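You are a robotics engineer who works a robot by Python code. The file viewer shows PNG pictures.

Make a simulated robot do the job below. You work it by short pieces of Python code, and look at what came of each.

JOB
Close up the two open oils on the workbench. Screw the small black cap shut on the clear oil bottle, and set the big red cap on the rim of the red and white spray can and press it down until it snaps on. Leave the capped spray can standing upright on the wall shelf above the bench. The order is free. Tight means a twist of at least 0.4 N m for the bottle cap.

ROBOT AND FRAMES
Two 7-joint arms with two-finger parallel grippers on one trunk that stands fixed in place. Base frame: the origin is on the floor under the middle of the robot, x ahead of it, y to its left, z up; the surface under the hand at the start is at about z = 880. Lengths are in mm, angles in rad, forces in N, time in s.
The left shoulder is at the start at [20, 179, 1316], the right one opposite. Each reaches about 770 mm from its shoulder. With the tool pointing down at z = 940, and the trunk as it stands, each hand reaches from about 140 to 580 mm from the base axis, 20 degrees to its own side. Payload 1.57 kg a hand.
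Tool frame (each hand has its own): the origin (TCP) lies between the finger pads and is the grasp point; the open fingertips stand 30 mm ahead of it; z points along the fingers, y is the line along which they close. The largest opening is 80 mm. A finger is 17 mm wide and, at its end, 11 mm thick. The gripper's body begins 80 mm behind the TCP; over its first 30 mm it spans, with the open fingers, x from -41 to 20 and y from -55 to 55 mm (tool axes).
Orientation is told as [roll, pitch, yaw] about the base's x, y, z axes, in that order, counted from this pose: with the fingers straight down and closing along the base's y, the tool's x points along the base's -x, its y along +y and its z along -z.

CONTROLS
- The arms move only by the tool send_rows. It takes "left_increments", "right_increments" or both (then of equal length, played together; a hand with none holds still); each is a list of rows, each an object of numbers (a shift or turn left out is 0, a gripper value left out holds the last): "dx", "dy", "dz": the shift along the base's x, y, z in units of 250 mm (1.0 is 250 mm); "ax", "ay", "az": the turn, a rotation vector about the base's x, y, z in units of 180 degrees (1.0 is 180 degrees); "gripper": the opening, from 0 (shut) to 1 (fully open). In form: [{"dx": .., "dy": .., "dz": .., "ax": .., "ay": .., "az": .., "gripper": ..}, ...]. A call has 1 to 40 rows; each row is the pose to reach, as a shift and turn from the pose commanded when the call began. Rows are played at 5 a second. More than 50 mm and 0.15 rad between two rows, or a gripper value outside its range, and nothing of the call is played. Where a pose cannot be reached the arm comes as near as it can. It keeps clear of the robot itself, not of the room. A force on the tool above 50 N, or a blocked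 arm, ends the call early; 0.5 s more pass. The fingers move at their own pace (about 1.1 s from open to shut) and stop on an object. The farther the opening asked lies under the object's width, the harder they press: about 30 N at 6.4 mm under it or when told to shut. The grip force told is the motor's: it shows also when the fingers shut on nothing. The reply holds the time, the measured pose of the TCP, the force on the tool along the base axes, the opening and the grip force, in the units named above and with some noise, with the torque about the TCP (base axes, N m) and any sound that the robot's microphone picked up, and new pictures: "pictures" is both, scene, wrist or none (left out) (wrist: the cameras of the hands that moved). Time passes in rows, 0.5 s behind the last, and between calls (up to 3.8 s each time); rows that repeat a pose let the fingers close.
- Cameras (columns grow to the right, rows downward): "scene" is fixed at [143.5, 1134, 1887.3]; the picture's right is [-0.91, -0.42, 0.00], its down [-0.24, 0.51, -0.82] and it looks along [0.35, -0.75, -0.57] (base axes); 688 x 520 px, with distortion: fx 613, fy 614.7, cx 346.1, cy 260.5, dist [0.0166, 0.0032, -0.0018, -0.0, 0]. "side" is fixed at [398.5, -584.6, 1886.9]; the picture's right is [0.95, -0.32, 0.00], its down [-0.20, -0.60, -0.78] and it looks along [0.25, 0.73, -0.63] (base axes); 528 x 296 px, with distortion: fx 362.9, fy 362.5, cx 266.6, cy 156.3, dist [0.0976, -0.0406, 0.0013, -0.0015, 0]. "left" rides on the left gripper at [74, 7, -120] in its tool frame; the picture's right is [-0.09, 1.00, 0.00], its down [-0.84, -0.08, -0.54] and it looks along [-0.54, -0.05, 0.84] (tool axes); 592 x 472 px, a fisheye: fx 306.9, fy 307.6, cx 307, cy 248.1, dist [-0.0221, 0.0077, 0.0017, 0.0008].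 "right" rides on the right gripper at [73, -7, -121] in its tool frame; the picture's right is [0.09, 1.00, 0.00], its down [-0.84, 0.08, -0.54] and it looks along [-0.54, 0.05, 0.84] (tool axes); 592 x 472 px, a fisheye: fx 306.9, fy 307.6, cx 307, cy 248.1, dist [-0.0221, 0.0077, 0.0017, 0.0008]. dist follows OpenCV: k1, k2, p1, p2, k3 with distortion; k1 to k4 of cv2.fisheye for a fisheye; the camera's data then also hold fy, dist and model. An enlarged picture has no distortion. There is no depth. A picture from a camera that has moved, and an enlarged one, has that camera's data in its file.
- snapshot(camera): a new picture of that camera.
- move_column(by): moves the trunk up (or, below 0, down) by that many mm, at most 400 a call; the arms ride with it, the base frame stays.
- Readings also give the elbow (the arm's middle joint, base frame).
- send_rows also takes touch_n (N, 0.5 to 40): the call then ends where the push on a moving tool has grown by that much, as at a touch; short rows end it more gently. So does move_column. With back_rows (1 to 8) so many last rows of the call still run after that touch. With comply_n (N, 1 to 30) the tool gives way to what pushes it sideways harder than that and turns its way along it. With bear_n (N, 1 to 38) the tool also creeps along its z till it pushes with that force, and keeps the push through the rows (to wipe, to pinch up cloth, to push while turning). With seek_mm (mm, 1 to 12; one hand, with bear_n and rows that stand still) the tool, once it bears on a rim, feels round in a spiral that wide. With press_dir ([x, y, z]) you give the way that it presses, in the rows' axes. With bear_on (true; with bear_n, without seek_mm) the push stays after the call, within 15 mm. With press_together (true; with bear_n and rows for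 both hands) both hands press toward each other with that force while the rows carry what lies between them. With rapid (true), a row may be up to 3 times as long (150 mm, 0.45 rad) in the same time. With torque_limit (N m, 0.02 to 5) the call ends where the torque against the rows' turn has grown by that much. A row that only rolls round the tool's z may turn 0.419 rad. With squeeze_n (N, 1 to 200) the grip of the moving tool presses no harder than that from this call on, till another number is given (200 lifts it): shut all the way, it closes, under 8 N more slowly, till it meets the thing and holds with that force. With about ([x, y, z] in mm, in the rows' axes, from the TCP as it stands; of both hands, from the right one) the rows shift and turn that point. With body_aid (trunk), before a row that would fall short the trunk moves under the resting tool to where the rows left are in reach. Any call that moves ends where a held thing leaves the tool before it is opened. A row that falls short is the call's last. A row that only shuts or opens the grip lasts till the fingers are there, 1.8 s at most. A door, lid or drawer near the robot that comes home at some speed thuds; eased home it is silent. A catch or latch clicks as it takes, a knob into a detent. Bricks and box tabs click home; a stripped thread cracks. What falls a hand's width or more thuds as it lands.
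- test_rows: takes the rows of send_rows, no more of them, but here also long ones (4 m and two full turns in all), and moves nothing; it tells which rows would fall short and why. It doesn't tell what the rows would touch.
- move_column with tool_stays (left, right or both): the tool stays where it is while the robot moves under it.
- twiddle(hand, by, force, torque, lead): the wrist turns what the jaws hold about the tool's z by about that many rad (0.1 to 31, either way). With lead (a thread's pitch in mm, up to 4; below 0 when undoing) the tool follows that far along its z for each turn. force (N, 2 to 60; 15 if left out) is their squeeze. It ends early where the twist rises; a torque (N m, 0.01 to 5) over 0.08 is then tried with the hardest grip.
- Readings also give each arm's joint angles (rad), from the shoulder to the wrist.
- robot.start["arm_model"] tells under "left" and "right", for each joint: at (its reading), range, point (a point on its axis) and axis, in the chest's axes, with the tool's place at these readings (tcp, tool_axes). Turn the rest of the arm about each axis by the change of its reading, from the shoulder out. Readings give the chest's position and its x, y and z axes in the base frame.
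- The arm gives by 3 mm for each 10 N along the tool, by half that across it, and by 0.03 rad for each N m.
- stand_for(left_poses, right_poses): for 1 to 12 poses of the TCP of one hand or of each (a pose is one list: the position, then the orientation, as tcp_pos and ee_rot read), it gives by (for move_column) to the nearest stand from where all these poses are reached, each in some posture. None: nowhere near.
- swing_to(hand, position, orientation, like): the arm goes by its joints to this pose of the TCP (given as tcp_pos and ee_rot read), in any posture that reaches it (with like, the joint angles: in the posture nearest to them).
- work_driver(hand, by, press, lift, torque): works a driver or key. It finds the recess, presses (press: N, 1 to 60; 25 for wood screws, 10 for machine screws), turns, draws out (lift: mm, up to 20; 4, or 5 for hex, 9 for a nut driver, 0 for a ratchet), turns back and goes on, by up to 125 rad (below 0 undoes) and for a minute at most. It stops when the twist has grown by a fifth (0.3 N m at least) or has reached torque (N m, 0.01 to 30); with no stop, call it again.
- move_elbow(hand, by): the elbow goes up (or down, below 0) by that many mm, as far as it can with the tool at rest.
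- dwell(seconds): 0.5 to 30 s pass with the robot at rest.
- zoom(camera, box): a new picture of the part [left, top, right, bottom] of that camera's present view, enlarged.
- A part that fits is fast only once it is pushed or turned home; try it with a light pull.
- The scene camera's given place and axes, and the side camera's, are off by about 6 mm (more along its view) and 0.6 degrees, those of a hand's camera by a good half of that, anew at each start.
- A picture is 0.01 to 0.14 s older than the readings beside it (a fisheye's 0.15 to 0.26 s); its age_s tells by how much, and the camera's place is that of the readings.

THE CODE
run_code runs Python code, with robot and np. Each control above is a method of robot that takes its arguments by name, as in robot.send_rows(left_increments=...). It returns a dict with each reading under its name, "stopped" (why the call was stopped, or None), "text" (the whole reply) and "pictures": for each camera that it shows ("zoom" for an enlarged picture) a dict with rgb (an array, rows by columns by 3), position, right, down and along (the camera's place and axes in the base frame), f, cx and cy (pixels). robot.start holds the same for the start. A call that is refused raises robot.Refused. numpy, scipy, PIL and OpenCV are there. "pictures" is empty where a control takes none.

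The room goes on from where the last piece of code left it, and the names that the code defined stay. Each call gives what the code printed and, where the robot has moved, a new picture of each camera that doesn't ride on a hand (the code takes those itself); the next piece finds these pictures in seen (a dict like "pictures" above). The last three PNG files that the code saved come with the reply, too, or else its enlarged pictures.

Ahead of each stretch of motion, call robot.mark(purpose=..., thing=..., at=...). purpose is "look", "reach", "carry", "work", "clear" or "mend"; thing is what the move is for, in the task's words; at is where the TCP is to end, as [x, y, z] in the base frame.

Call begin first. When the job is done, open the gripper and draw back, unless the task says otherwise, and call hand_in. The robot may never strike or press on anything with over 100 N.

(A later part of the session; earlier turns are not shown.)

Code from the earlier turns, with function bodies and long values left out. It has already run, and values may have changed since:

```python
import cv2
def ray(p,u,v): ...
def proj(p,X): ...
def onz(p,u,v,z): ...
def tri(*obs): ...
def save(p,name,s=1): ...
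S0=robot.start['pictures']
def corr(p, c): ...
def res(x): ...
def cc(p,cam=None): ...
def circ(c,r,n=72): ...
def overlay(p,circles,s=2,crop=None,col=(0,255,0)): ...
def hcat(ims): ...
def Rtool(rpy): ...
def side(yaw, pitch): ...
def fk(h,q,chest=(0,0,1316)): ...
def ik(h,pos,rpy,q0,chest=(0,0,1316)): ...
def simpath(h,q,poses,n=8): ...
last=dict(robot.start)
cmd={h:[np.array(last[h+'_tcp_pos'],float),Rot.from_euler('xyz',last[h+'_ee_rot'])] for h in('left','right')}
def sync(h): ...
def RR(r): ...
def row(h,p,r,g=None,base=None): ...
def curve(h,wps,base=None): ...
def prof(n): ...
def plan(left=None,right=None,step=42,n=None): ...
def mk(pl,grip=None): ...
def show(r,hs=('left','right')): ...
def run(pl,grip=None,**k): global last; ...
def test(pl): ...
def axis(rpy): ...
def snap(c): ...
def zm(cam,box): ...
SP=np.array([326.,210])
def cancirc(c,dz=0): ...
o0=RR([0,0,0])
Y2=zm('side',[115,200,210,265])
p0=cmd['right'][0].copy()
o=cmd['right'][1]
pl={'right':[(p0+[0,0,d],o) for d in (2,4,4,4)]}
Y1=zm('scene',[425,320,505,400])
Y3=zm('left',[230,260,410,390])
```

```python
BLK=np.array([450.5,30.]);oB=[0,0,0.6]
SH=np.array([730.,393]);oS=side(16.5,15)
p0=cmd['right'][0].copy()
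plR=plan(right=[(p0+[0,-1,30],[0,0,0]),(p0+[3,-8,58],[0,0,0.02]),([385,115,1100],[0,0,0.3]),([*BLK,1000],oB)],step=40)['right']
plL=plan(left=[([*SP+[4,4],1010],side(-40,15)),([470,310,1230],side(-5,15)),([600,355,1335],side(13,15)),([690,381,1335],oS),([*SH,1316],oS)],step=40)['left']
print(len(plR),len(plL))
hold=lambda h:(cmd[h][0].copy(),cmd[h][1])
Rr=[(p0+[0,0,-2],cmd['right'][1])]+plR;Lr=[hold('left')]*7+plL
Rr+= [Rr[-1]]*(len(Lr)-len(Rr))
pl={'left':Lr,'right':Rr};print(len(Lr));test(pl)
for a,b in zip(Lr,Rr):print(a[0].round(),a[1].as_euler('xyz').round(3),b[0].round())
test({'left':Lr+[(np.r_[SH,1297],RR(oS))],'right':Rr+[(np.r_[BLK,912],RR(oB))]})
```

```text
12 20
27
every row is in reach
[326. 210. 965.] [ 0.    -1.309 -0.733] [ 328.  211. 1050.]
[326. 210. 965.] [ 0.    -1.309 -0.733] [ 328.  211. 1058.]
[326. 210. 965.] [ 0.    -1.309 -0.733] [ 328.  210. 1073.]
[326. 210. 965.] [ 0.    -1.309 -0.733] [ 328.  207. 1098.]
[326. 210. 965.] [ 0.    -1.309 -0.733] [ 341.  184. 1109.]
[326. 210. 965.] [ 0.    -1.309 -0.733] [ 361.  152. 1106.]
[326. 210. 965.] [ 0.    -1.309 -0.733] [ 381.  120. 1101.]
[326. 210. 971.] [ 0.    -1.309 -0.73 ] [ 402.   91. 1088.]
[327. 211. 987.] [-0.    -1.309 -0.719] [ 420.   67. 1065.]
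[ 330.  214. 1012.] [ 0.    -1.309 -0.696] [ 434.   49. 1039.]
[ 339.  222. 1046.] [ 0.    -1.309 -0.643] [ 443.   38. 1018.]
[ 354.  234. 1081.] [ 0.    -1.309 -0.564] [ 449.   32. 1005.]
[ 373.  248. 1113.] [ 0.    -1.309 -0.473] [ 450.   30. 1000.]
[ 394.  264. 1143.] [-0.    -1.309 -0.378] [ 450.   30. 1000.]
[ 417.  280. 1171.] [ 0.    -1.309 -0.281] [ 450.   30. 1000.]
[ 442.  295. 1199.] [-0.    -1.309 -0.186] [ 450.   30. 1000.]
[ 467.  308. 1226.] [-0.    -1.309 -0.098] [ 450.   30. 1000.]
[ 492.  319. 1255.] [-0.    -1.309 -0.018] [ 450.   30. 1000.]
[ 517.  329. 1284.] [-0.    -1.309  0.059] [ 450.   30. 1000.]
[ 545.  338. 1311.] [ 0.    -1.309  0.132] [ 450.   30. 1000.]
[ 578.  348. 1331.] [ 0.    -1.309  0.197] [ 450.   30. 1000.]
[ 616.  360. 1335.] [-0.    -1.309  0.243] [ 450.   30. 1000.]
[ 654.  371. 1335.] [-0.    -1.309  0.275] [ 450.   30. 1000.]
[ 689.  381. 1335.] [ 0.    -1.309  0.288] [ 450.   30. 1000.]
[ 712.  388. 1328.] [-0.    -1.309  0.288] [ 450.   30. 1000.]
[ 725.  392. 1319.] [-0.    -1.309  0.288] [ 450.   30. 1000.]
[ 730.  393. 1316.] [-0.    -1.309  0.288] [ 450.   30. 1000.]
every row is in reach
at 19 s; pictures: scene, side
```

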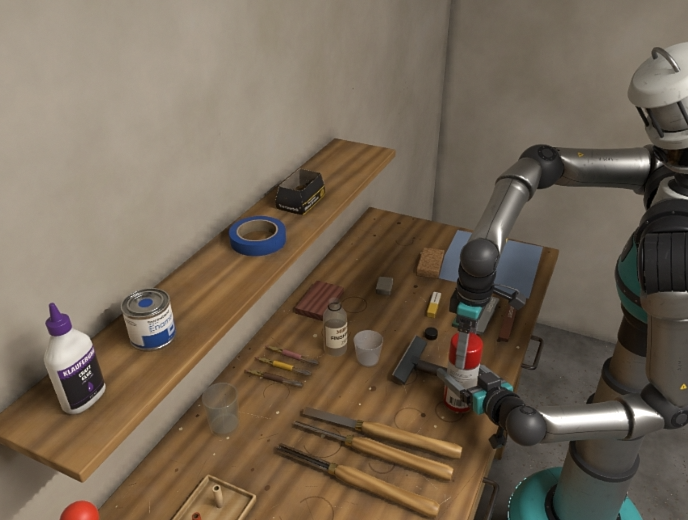

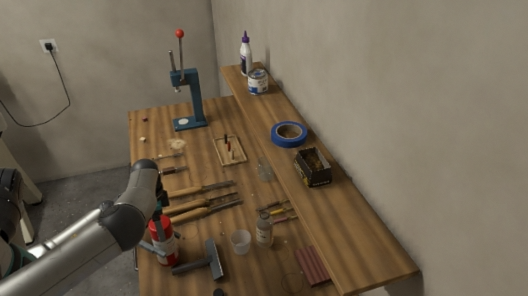

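```python
robot.mark(purpose='clear',thing='big red cap on the spray can',at=[*BLK,1000])
r=run({'right':[hold('right')]+plR},grip={'right':{0:1.0,7:0.62}})
robot.mark(purpose='carry',thing='capped spray can to the wall shelf',at=[*SH,1304])
r=run({'left':plL})
WL=snap('left');WR=snap('right')
Y1=zm('scene',[150,160,330,330]);Y2=zm('side',[210,60,350,150])
save(hcat([Y1['rgb'],Y2['rgb']]),'y1.png');save(WL,'l.png',1.5)
save(overlay(cc(WR),[([*BLK,897.8],15.5),([*BLK,881.8],15.5)],3,[170,80,450,340]),'r.png')
```

```text
time: 23.4
left_tcp_pos: [326.9, 212.3, 967.4]
left_ee_rot: [0.0, -1.31, -0.731]
left_wrist_force: [0.0, -0.7, -0.1]
left_ft_torque: [0.02, -0.03, -0.01]
left_finger_gap: 65.7
left_grasp_force: 30.4
left_joint angles: [-0.307, -0.017, 0.625, 1.901, 1.452, -1.349, -1.438]
left_elbow: [-45.5, 191.5, 1030.7]
right_tcp_pos: [447.3, 29.0, 999.8]
right_ee_rot: [0.0, 0.003, 0.599]
right_wrist_force: [0.7, -0.1, -0.4]
right_ft_torque: [-0.01, -0.02, -0.03]
right_finger_gap: 50.1
right_grasp_force: 0.1
right_joint angles: [1.578, 0.105, -1.974, 1.248, -1.428, 1.194, -2.627]
right_elbow: [310.5, -185.6, 1306.4]
right joints allow a turn about the tool's z of: [5.76, -0.349]
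trunk travel left (down, up): [-368.0, 202.0]
chest position: [-0.0, 0.9, 1314.3]
chest axes: [[1.0, 0.0, 0.0001], [0.0, 1.0, -0.0001], [-0.0001, 0.0001, 1.0]]
time: 27.8
left_tcp_pos: [731.3, 394.3, 1315.5]
left_ee_rot: [-0.011, -1.31, 0.304]
left_wrist_force: [0.2, -0.4, -3.5]
left_ft_torque: [0.01, -0.01, 0.04]
left_finger_gap: 65.7
left_grasp_force: 29.8
left_joint angles: [1.312, 0.269, 0.115, 0.737, -0.023, -0.747, -0.023]
left_elbow: [297.0, 262.0, 1265.4]
right_tcp_pos: [447.8, 29.3, 999.5]
right_ee_rot: [0.0, 0.003, 0.599]
right_wrist_force: [-0.6, -0.8, 0.9]
right_ft_torque: [0.02, 0.01, 0.03]
right_finger_gap: 50.1
right_grasp_force: 0.2
right_joint angles: [1.578, 0.105, -1.974, 1.25, -1.428, 1.196, -2.625]
right_elbow: [313.4, -183.8, 1304.6]
left joints allow a turn about the tool's z of: [4.363, -4.538]
trunk travel left (down, up): [-368.0, 202.0]
chest position: [0.2, -0.0, 1314.3]
chest axes: [[1.0, 0.0, -0.0003], [0.0, 1.0, -0.0001], [0.0003, 0.0001, 1.0]]
at 28 s; pictures: scene, side, y1.png, l.png, r.png
```

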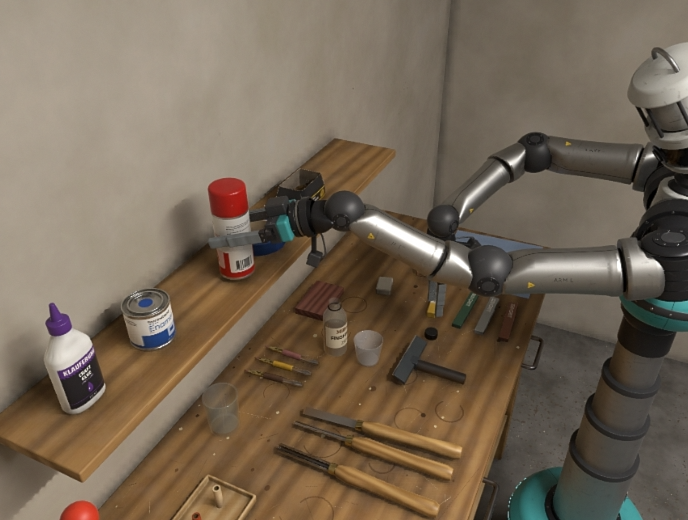

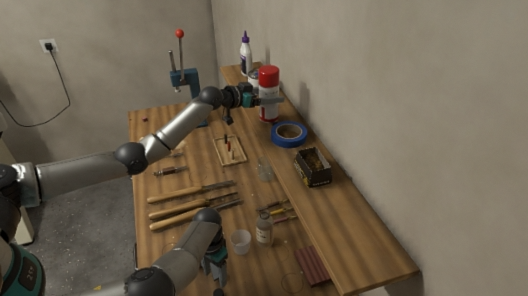

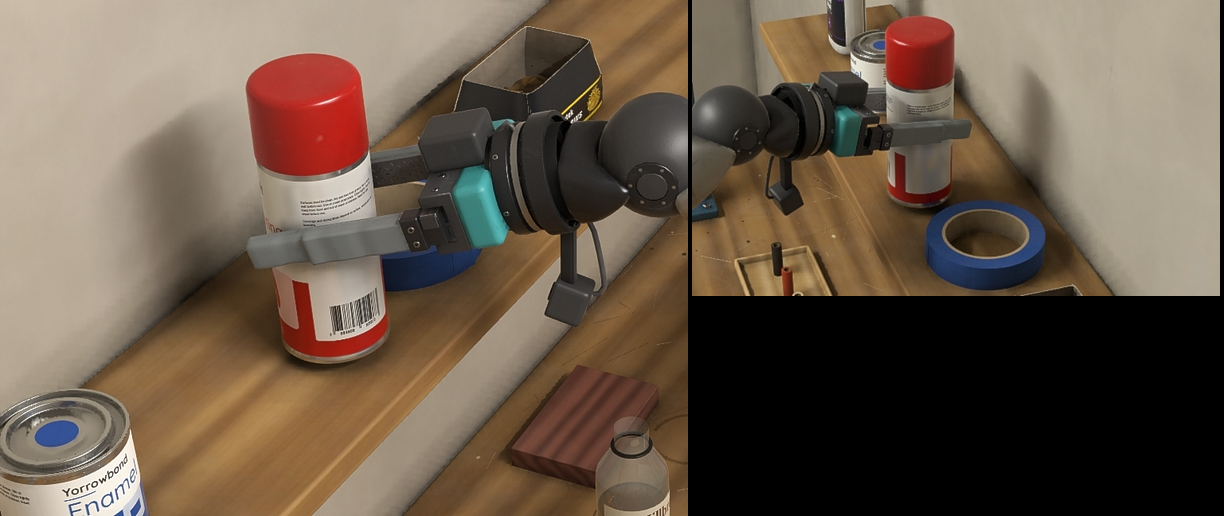

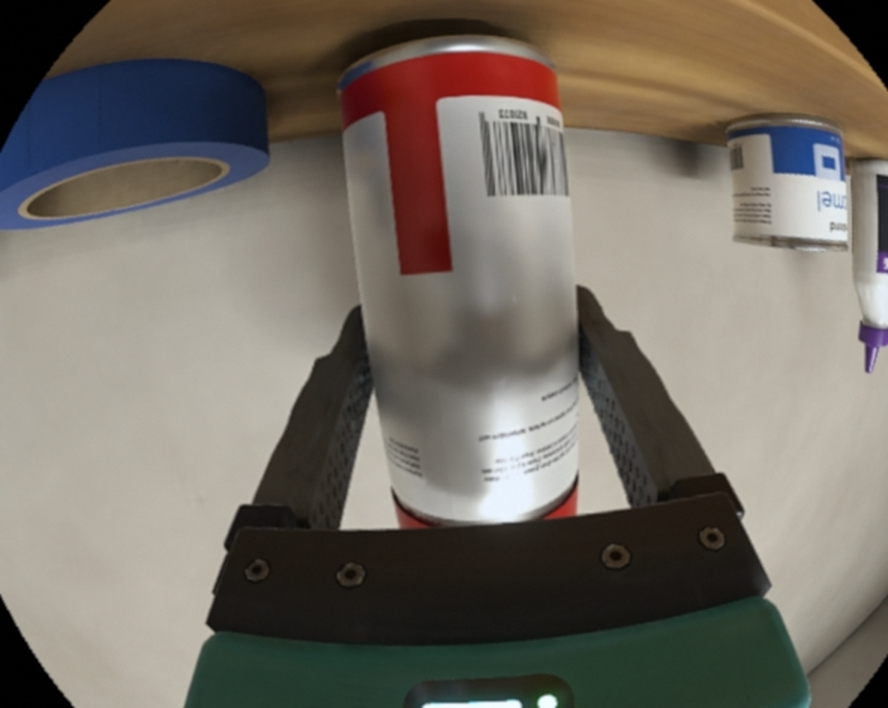

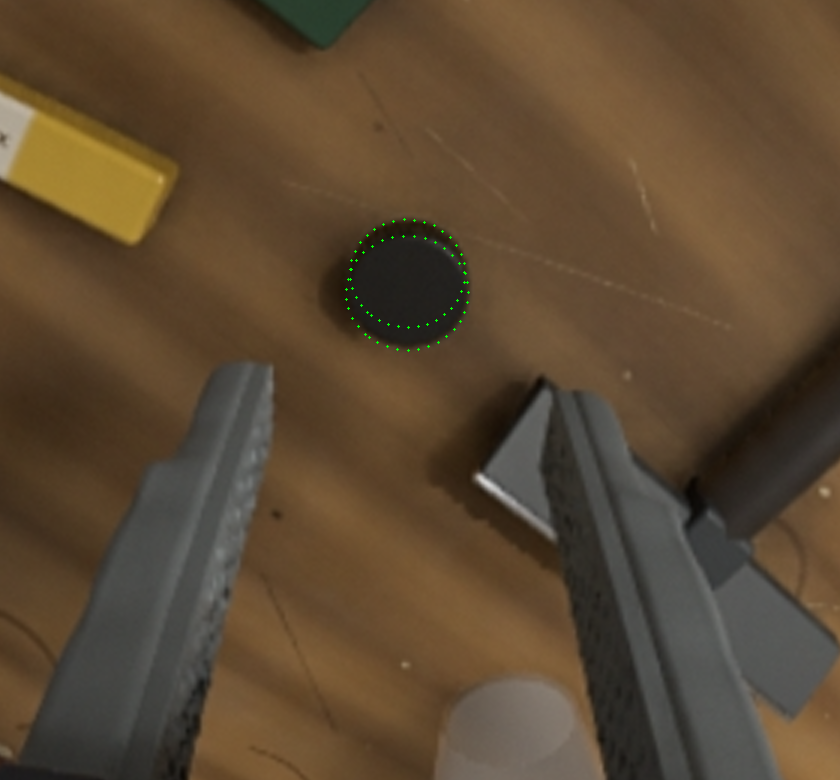

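```python
cmd['right'][0]=np.array([447.8,29.3,999.7]);cmd['right'][1]=RR([0,0.003,0.599])
p0=cmd['left'][0].copy();o=cmd['left'][1]
r=run({'left':[(p0+[0,0,-d],o) for d in (4,8,10.5,13,15,17,19)]},touch_n=4)
Y1=zm('scene',[150,160,330,330]);WL=snap('left')
save(hcat([Y1['rgb'],WL['rgb']]),'y1.png')
```

```text
time: 29.5
left_tcp_pos: [731.2, 393.1, 1307.9]
left_ee_rot: [0.0, -1.313, 0.291]
left_wrist_force: [1.1, -0.5, -0.1]
left_ft_torque: [-0.01, 0.04, -0.03]
left_finger_gap: 65.7
left_grasp_force: 29.7
left_joint angles: [1.281, 0.267, 0.119, 0.759, -0.017, -0.738, -0.023]
left_elbow: [296.6, 257.0, 1263.8]
right_tcp_pos: [447.5, 29.1, 999.5]
right_ee_rot: [0.0, 0.003, 0.599]
right_wrist_force: [-0.2, -1.1, -0.3]
right_ft_torque: [0.0, 0.03, 0.02]
right_finger_gap: 50.1
right_grasp_force: 0.1
right_joint angles: [1.578, 0.105, -1.974, 1.25, -1.428, 1.196, -2.625]
right_elbow: [313.4, -183.8, 1304.6]
left joints allow a turn about the tool's z of: [4.363, -4.538]
trunk travel left (down, up): [-368.0, 202.0]
chest position: [-0.2, -0.2, 1314.3]
chest axes: [[1.0, 0.0, 0.0], [0.0, 1.0, 0.0], [0.0, 0.0, 1.0]]
stopped in row 6 (left hand): the force on the tool changed by as much as was asked; the commanded pose now lies on the row's line, as far along as the tool got
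at 29 s; pictures: scene, side, y1.png
```

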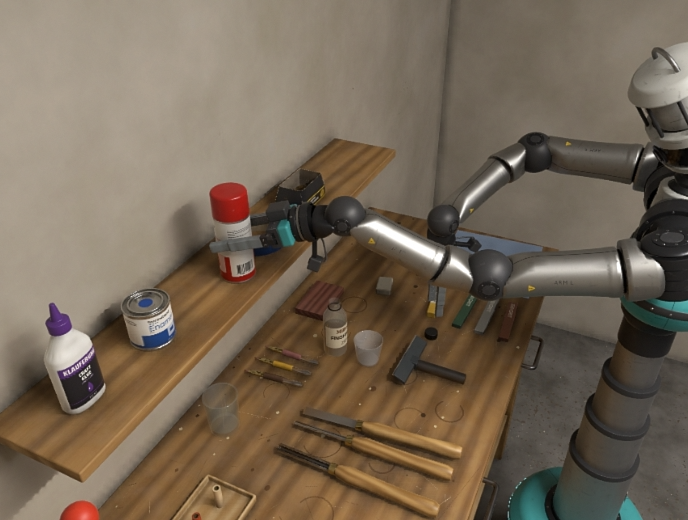

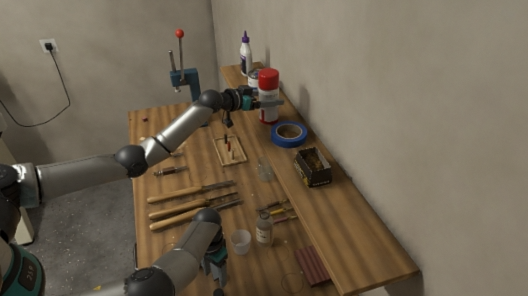

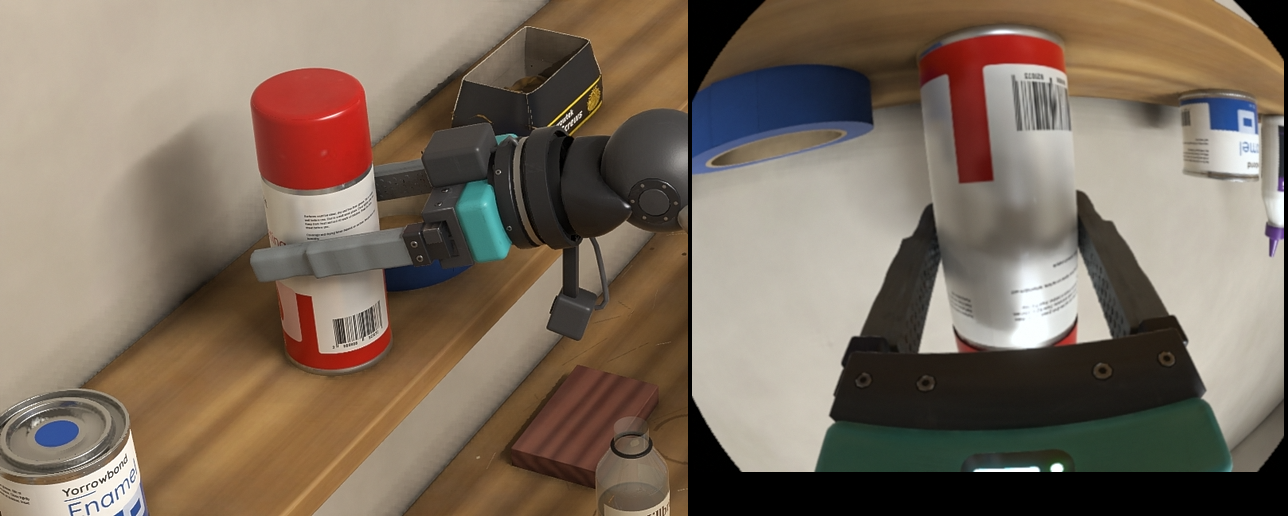

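```python
p0=cmd['left'][0].copy()
back=p0-150*np.array([np.cos(.289),np.sin(.289),0])
plL=plan(left=[(back,oS)],step=36)['left']
test({'left':plL})
robot.mark(purpose='clear',thing='capped spray can on the wall shelf',at=[float(v) for v in back])
r=run({'left':[hold('left')]+plL},grip={'left':{0:1.0}})
BOT=np.array([642.3,171.9]);oT=side(-10,24);gT=np.r_[BOT,968];preT=gT-95*axis(oT)
WS=np.array([478.,18]);oW=side(-35,24)
pl=plan(left=[([545,290,1200],side(7,18)),(preT,oT)],step=42)
test(pl)
for a in pl['left']:print(a[0].round(),a[1].as_euler('xyz').round(3))
test({'left':pl['left']+[(gT,oT),(gT+[0,0,80],oT),([*WS,1048],oW),([*WS,968],oW)],'right':[([*BLK,913],oB)]*len(pl['left'])+[([400,-120,1100],oB)]*3+[([*WS,1090],oB)]})
Y2=zm('scene',[290,270,450,390]);Y1=zm('scene',[150,160,330,330]);WR=snap('right')
cb=[([*BOT,881.8],28),([*BOT,985],28),([*BOT,1011.8],15.5),([*BOT,1027],13),([*BLK,897.8],15.5),([*BLK,881.8],15.5)]
save(hcat([Y1['rgb'],overlay(cc(Y2),cb,1.5)]),'y1.png')
Y3=zm('right',[265,135,345,215]);save(overlay(cc(Y3),cb[-2:],1.5),'r.png')
```

```text
every row is in reach
time: 31.7
left_tcp_pos: [586.6, 351.1, 1307.6]
left_ee_rot: [0.0, -1.306, 0.294]
left_wrist_force: [0.2, 0.2, 0.1]
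left_ft_torque: [-0.02, 0.01, -0.02]
left_finger_gap: 80.1
left_grasp_force: 0.0
left_joint angles: [0.812, 0.236, 0.187, 1.799, 0.012, -1.332, 0.017]
left_elbow: [244.2, 250.0, 1142.8]
right_tcp_pos: [447.4, 29.1, 999.6]
right_ee_rot: [0.0, 0.003, 0.599]
right_wrist_force: [0.1, -0.2, -0.5]
right_ft_torque: [0.0, 0.0, -0.05]
right_finger_gap: 50.1
right_grasp_force: 0.0
right_joint angles: [1.578, 0.105, -1.974, 1.25, -1.428, 1.196, -2.625]
right_elbow: [313.4, -183.8, 1304.6]
left joints allow a turn about the tool's z of: [4.189, -3.84]
trunk travel left (down, up): [-368.0, 202.0]
chest position: [-0.3, -0.3, 1314.3]
chest axes: [[1.0, 0.0, 0.0001], [0.0, 1.0, 0.0], [-0.0001, 0.0, 1.0]]
every row is in reach
[ 585.  348. 1303.] [-0.    -1.307  0.281]
[ 578.  341. 1292.] [-0.001 -1.301  0.264]
[ 567.  330. 1272.] [-0.003 -1.292  0.235]
[ 554.  314. 1244.] [-0.004 -1.278  0.194]
[ 546.  296. 1212.] [-0.002 -1.262  0.142]
[ 545.  278. 1178.] [ 0.004 -1.246  0.085]
[ 545.  260. 1145.] [ 0.007 -1.228  0.03 ]
[ 546.  242. 1111.] [ 0.009 -1.21  -0.022]
[ 548.  224. 1077.] [ 0.008 -1.192 -0.073]
[ 551.  208. 1047.] [ 0.005 -1.175 -0.117]
[ 554.  197. 1025.] [ 0.003 -1.163 -0.149]
[ 556.  190. 1012.] [ 0.001 -1.155 -0.168]
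[ 557.  187. 1007.] [ 0.    -1.152 -0.175]
every row is in reach
at 32 s; pictures: scene, side, y1.png, r.png
```

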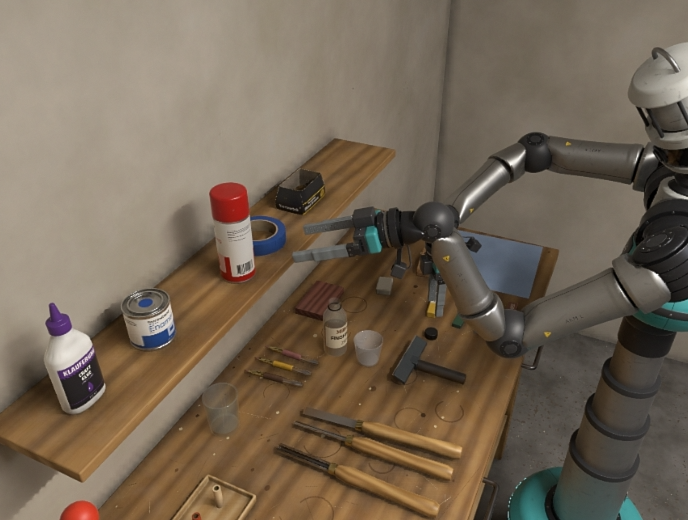

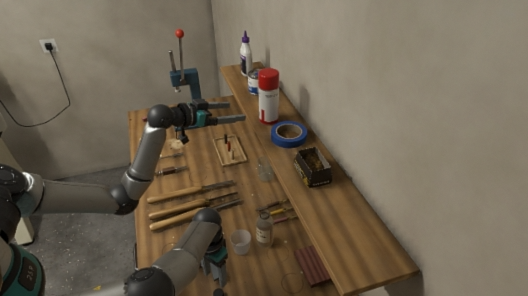

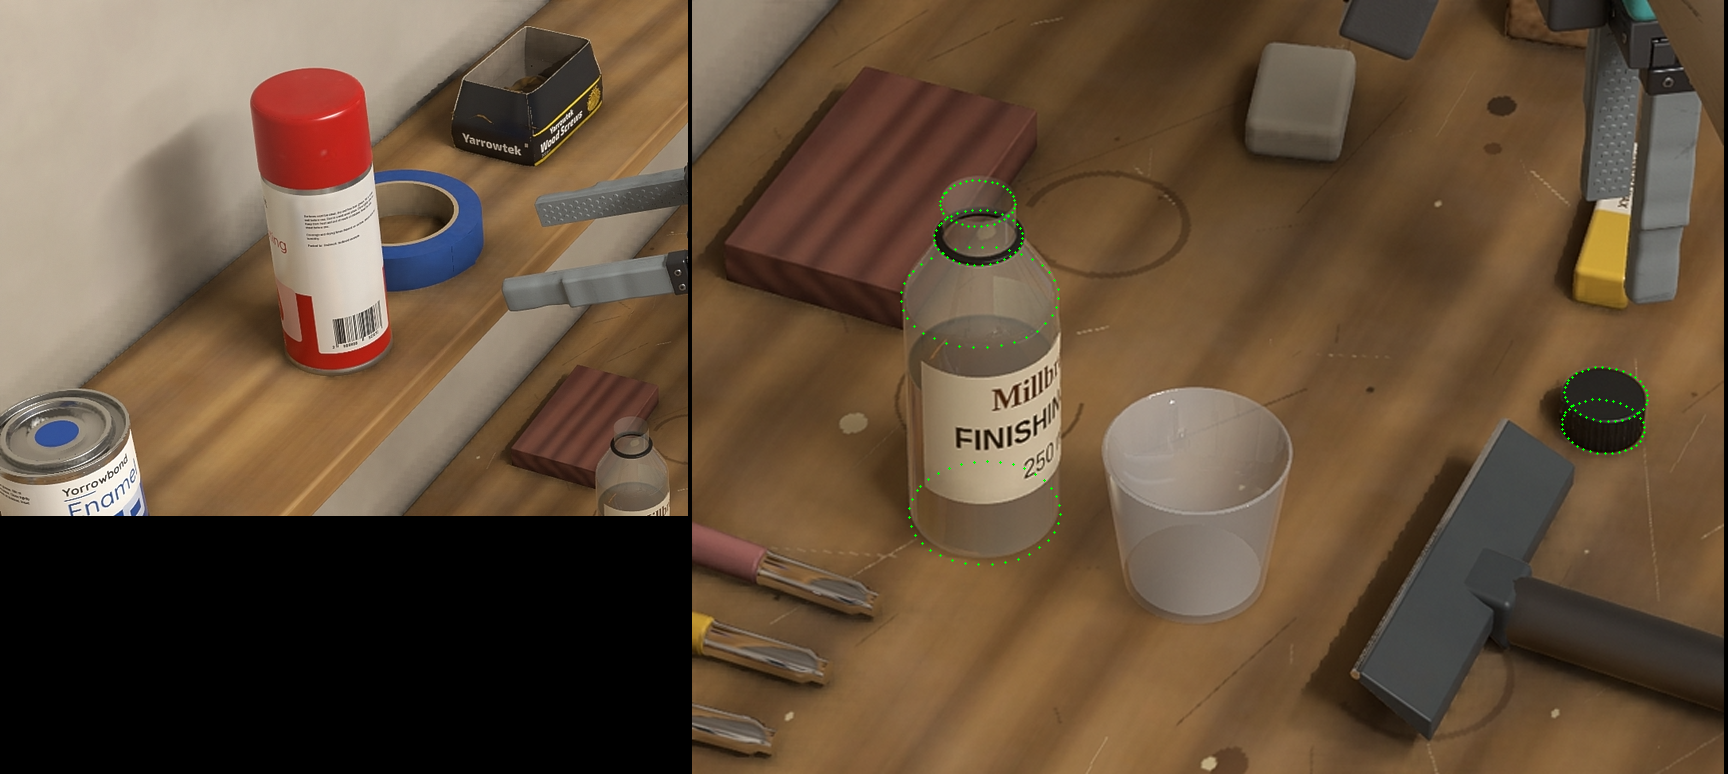

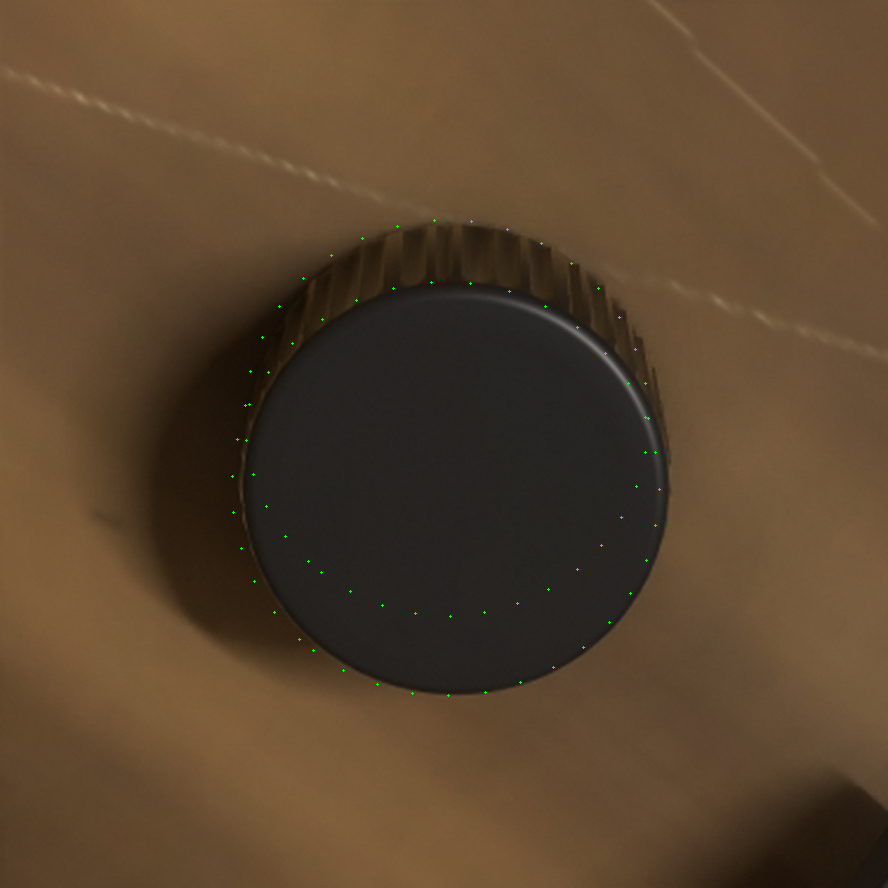

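```python
BLK=np.array([450.2,30.5])
plR=plan(right=[([*BLK+[.6,.3],914.5],oB)],n=len(pl['left']))['right']
robot.mark(purpose='reach',thing='small black cap (right hand) and clear oil bottle (left hand)',at=[*BLK,914])
r=run({'left':pl['left'],'right':plR})
WL=snap('left');WR=snap('right')
cb=[([*BOT,881.8],28),([*BOT,985],28),([*BOT,1011.8],15.5),([*BOT,1027],13),([*BLK,897.8],15.5),([*BLK,881.8],15.5)]
save(overlay(cc(WL),cb,1.6),'l.png')
Y3=zm('right',[225,140,395,290]);
def toolpts(h,P,r=None):
    r=r or last;return np.array(r[h+'_tcp_pos'])+np.atleast_2d(P)@Rtool(r[h+'_ee_rot']).T
def dots(im,p,P,s,col=(255,0,0)):
    for a in (proj(p,P)+.5)*s-.5: cv2.circle(im,(int(round(a[0])),int(round(a[1]))),2,col,-1)
    return im
def fingerpts(h):
    g=last[h+'_finger_gap']/2
    return toolpts(h,[[x,y,z] for x in(-8.5,8.5) for y in(-g,g) for z in(30,20,10,0,-10,-20,-30)])
save(dots(overlay(cc(Y3),cb[-2:],1.7),cc(Y3),fingerpts('right'),1.7),'r.png')
Y2=zm('scene',[390,290,480,360]);Y4=zm('side',[180,250,260,296]);save(hcat([Y2['rgb'],Y4['rgb']]),'y1.png')
```

```text
time: 34.7
left_tcp_pos: [556.9, 186.9, 1005.1]
left_ee_rot: [-0.01, -1.154, -0.16]
left_wrist_force: [0.1, -0.4, 0.3]
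left_ft_torque: [-0.02, 0.04, 0.0]
left_finger_gap: 80.1
left_grasp_force: 0.1
left_joint angles: [0.194, 0.127, 0.014, 1.682, 0.361, -0.744, -0.237]
left_elbow: [104.2, 216.5, 1035.9]
right_tcp_pos: [450.3, 31.3, 914.4]
right_ee_rot: [0.0, 0.003, 0.599]
right_wrist_force: [0.1, 0.2, 0.0]
right_ft_torque: [-0.01, 0.01, -0.03]
right_finger_gap: 50.1
right_grasp_force: 0.1
right_joint angles: [1.386, 0.019, -2.023, 1.028, -1.494, 1.089, -2.709]
right_elbow: [302.9, -161.3, 1248.3]
left joints allow a turn about the tool's z of: [5.411, -0.873]
right joints allow a turn about the tool's z of: [5.76, -0.175]
trunk travel left (down, up): [-368.0, 202.0]
chest position: [-0.2, -0.2, 1314.2]
chest axes: [[1.0, 0.0, 0.0], [0.0, 1.0, 0.0], [0.0, 0.0, 1.0]]
at 35 s; pictures: scene, side, l.png, r.png, y1.png
```

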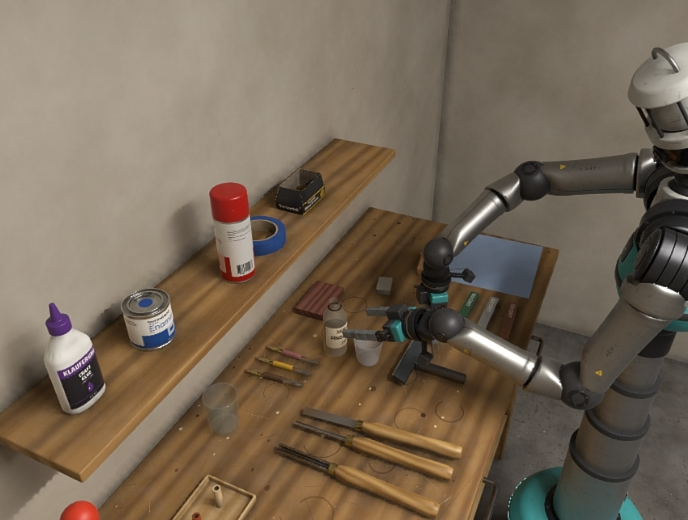

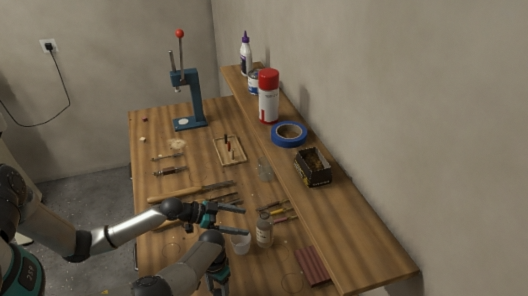

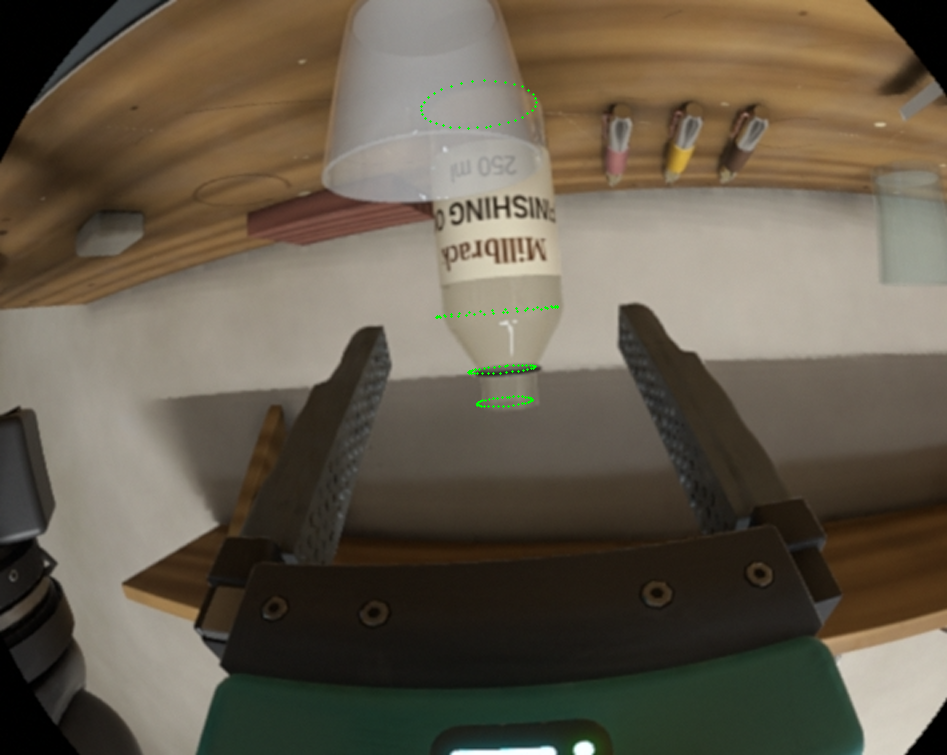

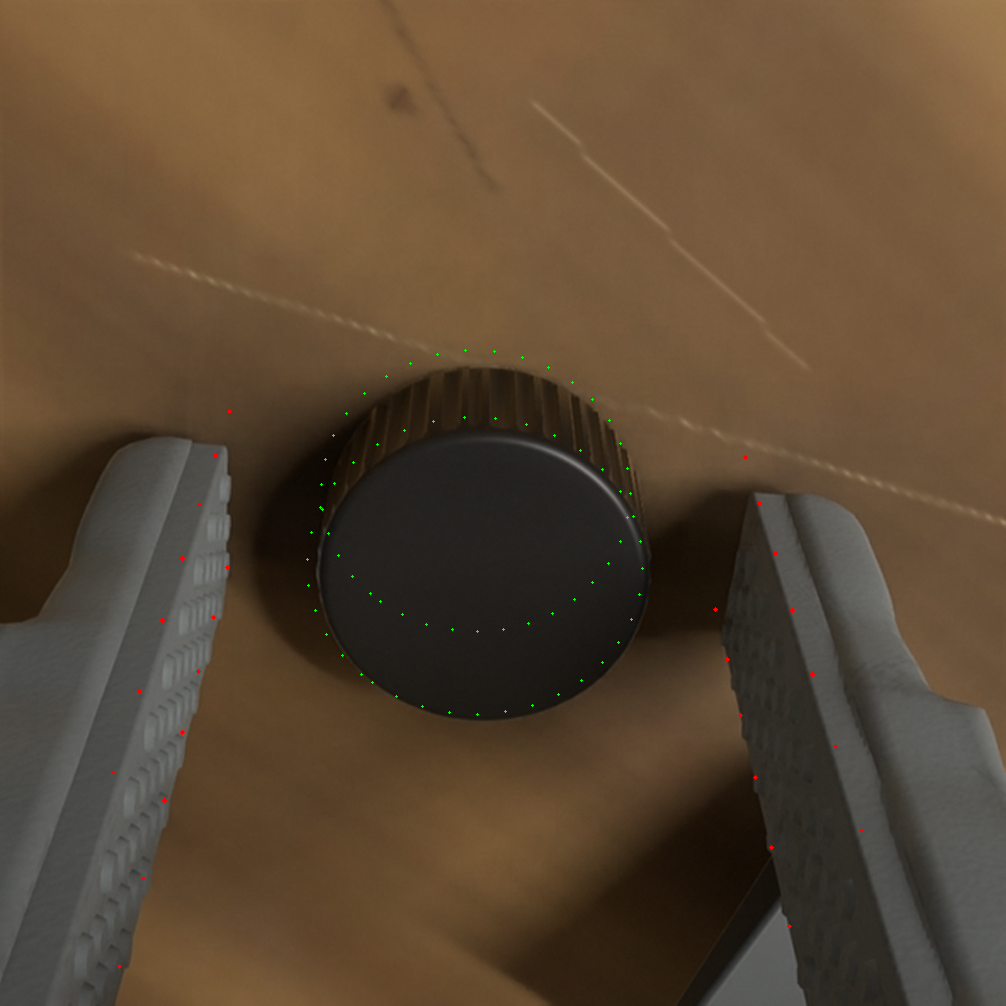

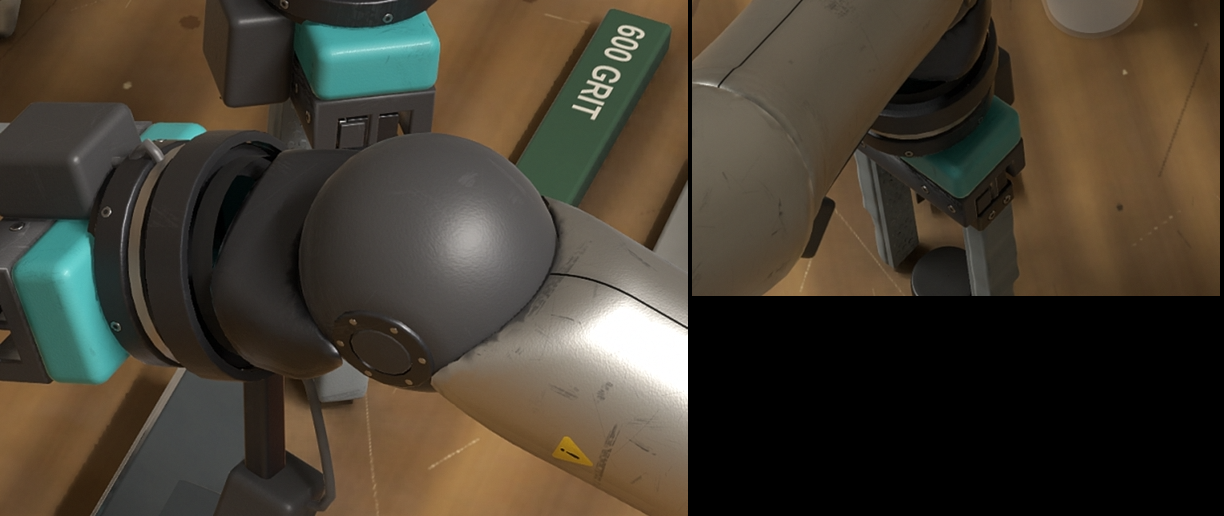

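```python
gT=np.r_[BOT+[0,0.8],969]
plL=plan(left=[(gT,oT)],step=26)['left']
pr=cmd['right'][0]+[-0.8,-0.7,-0.5]
pl={'left':plL+[plL[-1]],'right':[(pr,RR(oB))]*(len(plL)+1)}
robot.mark(purpose='reach',thing='clear oil bottle (left hand) and small black cap (right hand)',at=[float(v) for v in gT])
r=run(pl,grip={'left':{-1:0.0},'right':{3:0.0}})
grabL=(np.array(r['left_tcp_pos']),r['left_ee_rot']);grabR=(np.array(r['right_tcp_pos']),r['right_ee_rot'])
WL=snap('left');WR=snap('right');WLg=WL
save(overlay(cc(WL),cb,1.6),'l.png')
Y3=zm('right',[225,140,395,290]);Y3g=Y3
save(dots(overlay(cc(Y3),cb[-2:],1.7),cc(Y3),fingerpts('right'),1.7),'r.png')
Y2=zm('scene',[290,270,450,390]);Y4=zm('side',[180,200,300,270]);save(hcat([Y2['rgb'],Y4['rgb']]),'y1.png')
```

```text
time: 37.4
left_tcp_pos: [641.4, 174.0, 965.5]
left_ee_rot: [-0.008, -1.15, -0.164]
left_wrist_force: [0.2, -1.1, -0.4]
left_ft_torque: [0.0, 0.04, 0.0]
left_finger_gap: 55.0
left_grasp_force: 30.0
left_joint angles: [0.497, 0.108, -0.08, 1.105, 0.44, -0.468, -0.333]
left_elbow: [182.4, 208.4, 1072.5]
right_tcp_pos: [449.7, 29.0, 913.2]
right_ee_rot: [-0.001, 0.003, 0.597]
right_wrist_force: [0.2, 0.5, -0.5]
right_ft_torque: [-0.01, -0.01, 0.02]
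right_finger_gap: 30.5
right_grasp_force: 29.8
right_joint angles: [1.386, 0.024, -2.026, 1.038, -1.499, 1.084, -2.698]
right_elbow: [304.3, -161.6, 1245.7]
left joints allow a turn about the tool's z of: [5.76, -1.396]
right joints allow a turn about the tool's z of: [5.76, -0.175]
trunk travel left (down, up): [-368.0, 202.0]
chest position: [-0.2, -0.2, 1314.2]
chest axes: [[1.0, 0.0, 0.0], [0.0, 1.0, 0.0], [0.0, 0.0, 1.0]]
at 37 s; pictures: scene, side, l.png, r.png, y1.png
```

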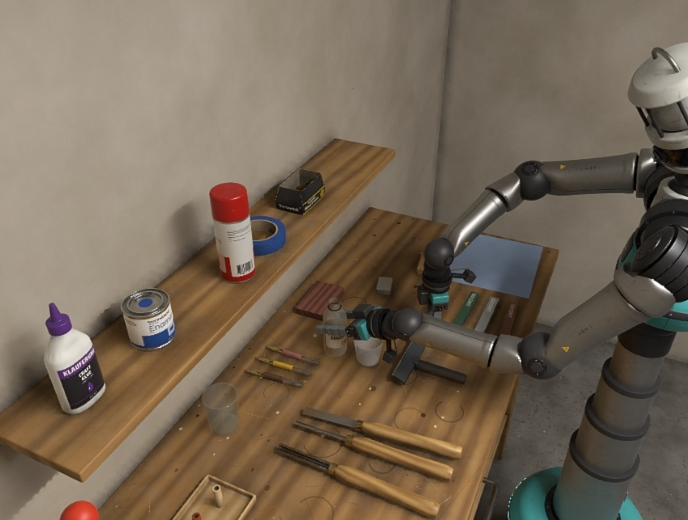

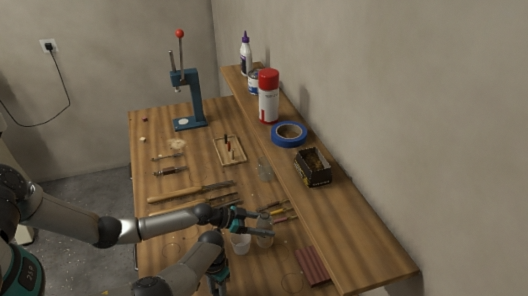

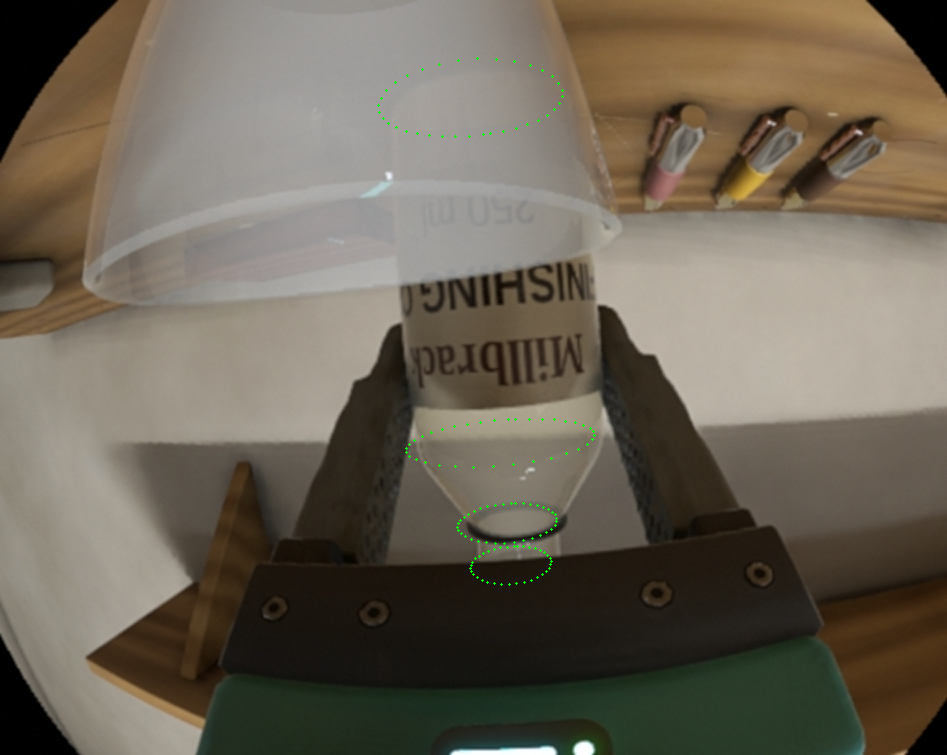

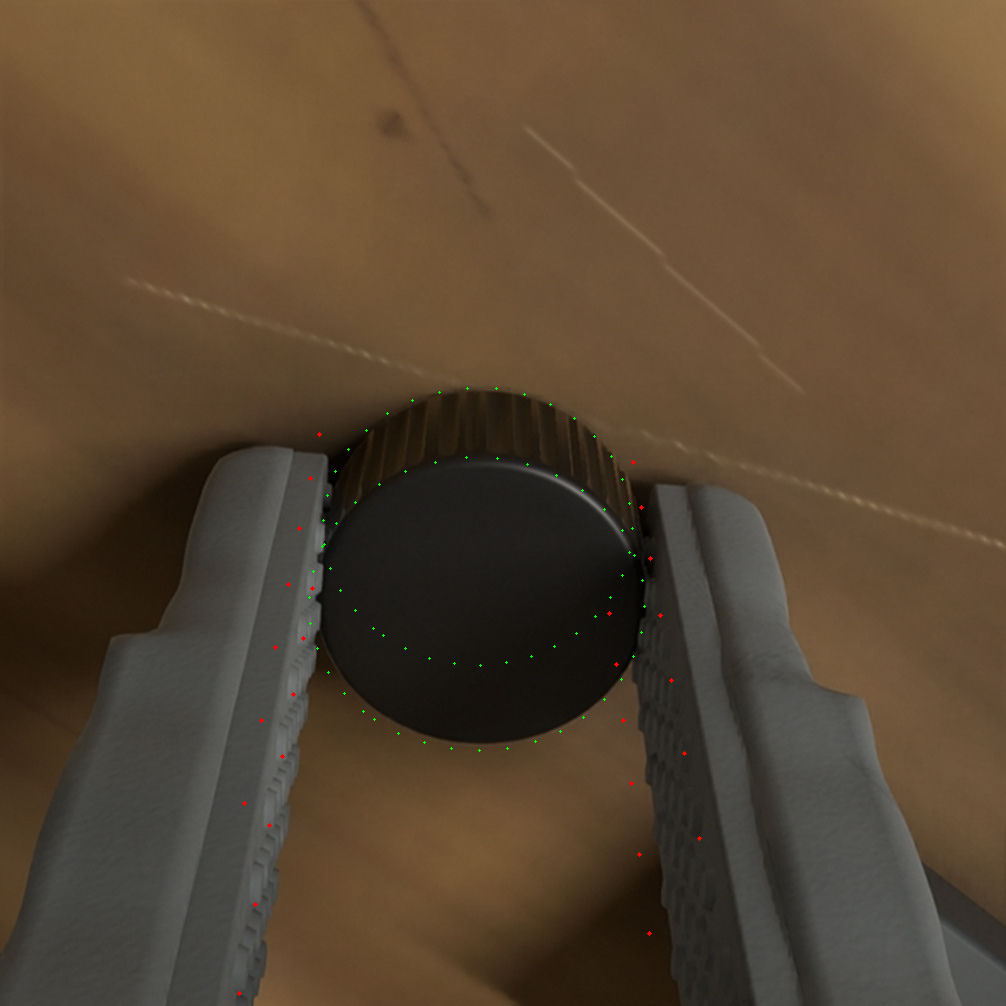

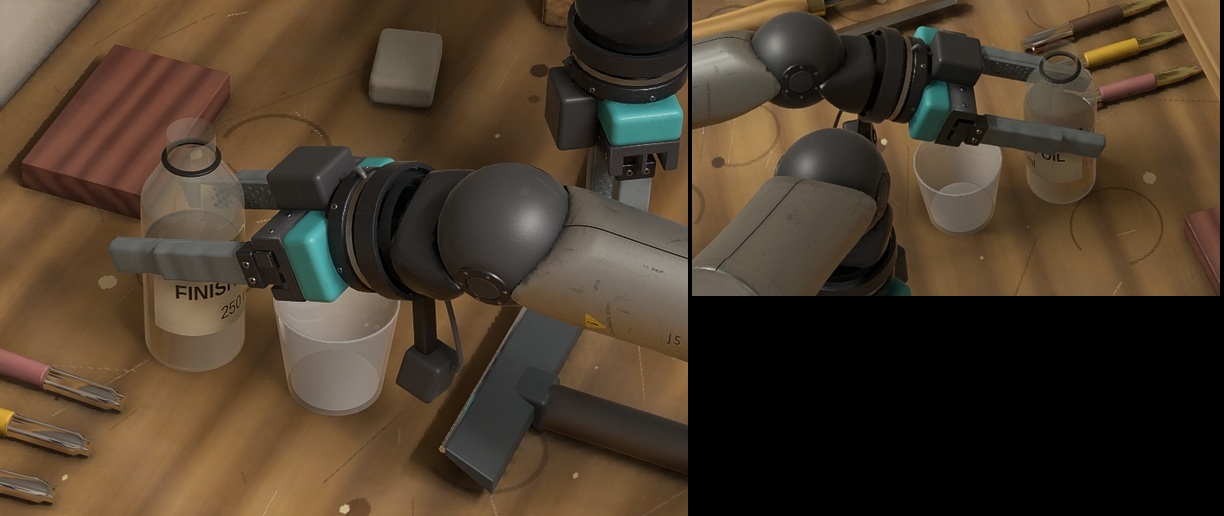

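```python
g0=cmd['left'][0].copy()
pl=plan(left=[(g0+[-2,-10,22],side(-11,24)),([615,88,996],side(-20,24)),([545,38,996],side(-29,24)),([487,20,986],side(-34.5,24)),([*WS,966],oW)],
        right=[([450,25,990],oB),([458,5,1110],oB),([470,10,1125],oB),([*WS,1082],oB)],step=24)
for a,b in zip(pl['left'],pl['right']):print(a[0].round(),a[1].as_euler('xyz').round(3),b[0].round())
test(pl)
```

```text
[642. 172. 972.] [-0.    -1.152 -0.176] [450.  30. 917.]
[642. 169. 981.] [-0.    -1.152 -0.18 ] [450.  30. 926.]
[640. 161. 991.] [ 0.    -1.152 -0.196] [450.  29. 940.]
[635. 141. 994.] [-0.    -1.152 -0.234] [450.  28. 960.]
[628. 119. 995.] [ 0.    -1.152 -0.278] [450.  26. 981.]
[620.  98. 996.] [-0.    -1.152 -0.324] [ 450.   23. 1003.]
[608.  79. 996.] [-0.    -1.152 -0.372] [ 451.   20. 1024.]
[591.  64. 996.] [ 0.    -1.152 -0.415] [ 451.   15. 1046.]
[573.  52. 996.] [-0.    -1.152 -0.454] [ 453.   11. 1067.]
[553.  41. 996.] [ 0.    -1.152 -0.492] [ 455.    7. 1088.]
[532.  33. 995.] [ 0.    -1.152 -0.531] [ 458.    5. 1110.]
[510.  26. 993.] [-0.    -1.152 -0.568] [ 471.   10. 1125.]
[491.  21. 988.] [ 0.    -1.152 -0.597] [ 477.   16. 1108.]
[482.  19. 978.] [ 0.    -1.152 -0.608] [ 478.   17. 1094.]
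[479.  18. 969.] [ 0.    -1.152 -0.61 ] [ 478.   18. 1085.]
[478.  18. 966.] [ 0.    -1.152 -0.611] [ 478.   18. 1082.]
every row is in reach
at 37 s; pictures: scene, side
```

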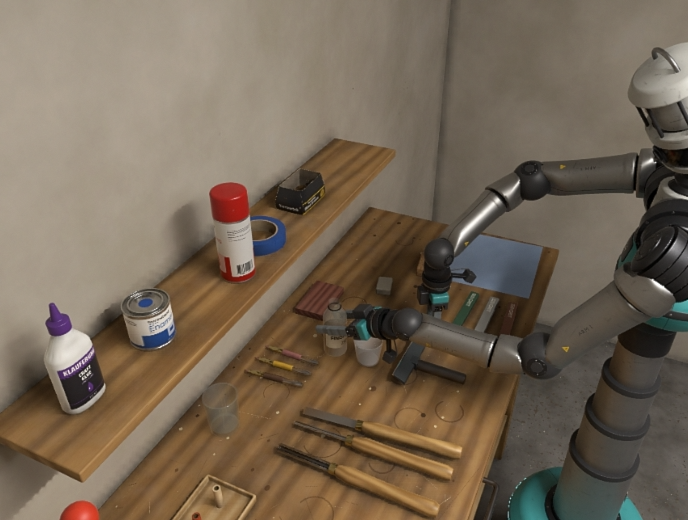

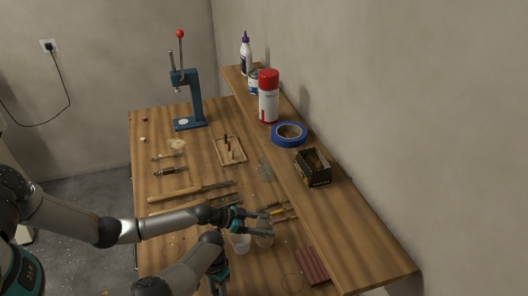

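```python
zs=[920,940,975,1015,1052,1082,1102,1112,1115,1115,1114,1110,1103,1094,1086,1082]
fr=[0,0,.02,.05,.1,.17,.25,.35,.45,.55,.66,.77,.87,.95,.99,1]
p0=cmd['right'][0]
pl['right']=[(np.r_[p0[:2]*(1-f)+WS*f+np.array([0,-18])*np.sin(np.pi*f),z],RR(oB)) for f,z in zip(fr,zs)]
test(pl)
robot.mark(purpose='carry',thing='clear oil bottle to a free spot, small black cap over its neck',at=[*WS,966])
r=run(pl)
WL=snap('left');WR=snap('right')
tl=np.array(r['left_tcp_pos']);tr=np.array(r['right_tcp_pos'])
def box(cam,P,w,h=None):
    p=cc(seen_[cam],cam);u,v=proj(p,P)[0];h=h or w*p['rgb'].shape[0]/p['rgb'].shape[1]
    H,W=p['rgb'].shape[:2];v=min(v,H-h/2);return [u-w/2,v-h/2,u+w/2,v+h/2]
seen_={'scene':S0['scene'],'side':S0['side']}
Y2=zm('scene',box('scene',[*WS,1035],90));Y4=zm('side',box('side',[*WS,1035],80));Y3=zm('right',[225,120,395,290])
cs=[([*WS,1011.8],15.5),([*WS,1027.5],13),(tr+[0,0,-31.4],15.5),(tr+[0,0,-15.4],15.5)]
save(overlay(cc(WL),cs,1.6),'l.png');save(overlay(cc(Y3),cs,1.7),'r.png');save(hcat([overlay(cc(Y2),cs,1.8,[150,0,550,516]),overlay(cc(Y4),cs,3,[120,0,420,296])]),'y1.png')
```

```text
every row is in reach
time: 41.0
left_tcp_pos: [478.8, 18.9, 967.0]
left_ee_rot: [-0.003, -1.151, -0.603]
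left_wrist_force: [0.6, -0.4, 2.5]
left_ft_torque: [0.01, 0.0, 0.01]
left_finger_gap: 55.0
left_grasp_force: 29.7
left_joint angles: [0.061, 0.131, -0.298, 1.747, 0.569, -0.674, -0.456]
left_elbow: [64.9, 210.5, 1026.0]
right_tcp_pos: [478.2, 19.2, 1081.6]
right_ee_rot: [-0.001, 0.003, 0.597]
right_wrist_force: [0.0, 0.3, -0.2]
right_ft_torque: [0.03, -0.01, -0.01]
right_finger_gap: 30.5
right_grasp_force: 29.7
right_joint angles: [1.698, 0.12, -1.883, 1.161, -1.332, 1.356, -2.745]
right_elbow: [310.9, -185.9, 1343.7]
left joints allow a turn about the tool's z of: [5.411, -0.698]
right joints allow a turn about the tool's z of: [5.934, -0.175]
trunk travel left (down, up): [-368.0, 202.0]
chest position: [-0.2, -0.2, 1314.7]
chest axes: [[1.0, 0.0, 0.0], [0.0, 1.0, 0.0], [0.0, 0.0, 1.0]]
at 41 s; pictures: scene, side, l.png, r.png, y1.png
```

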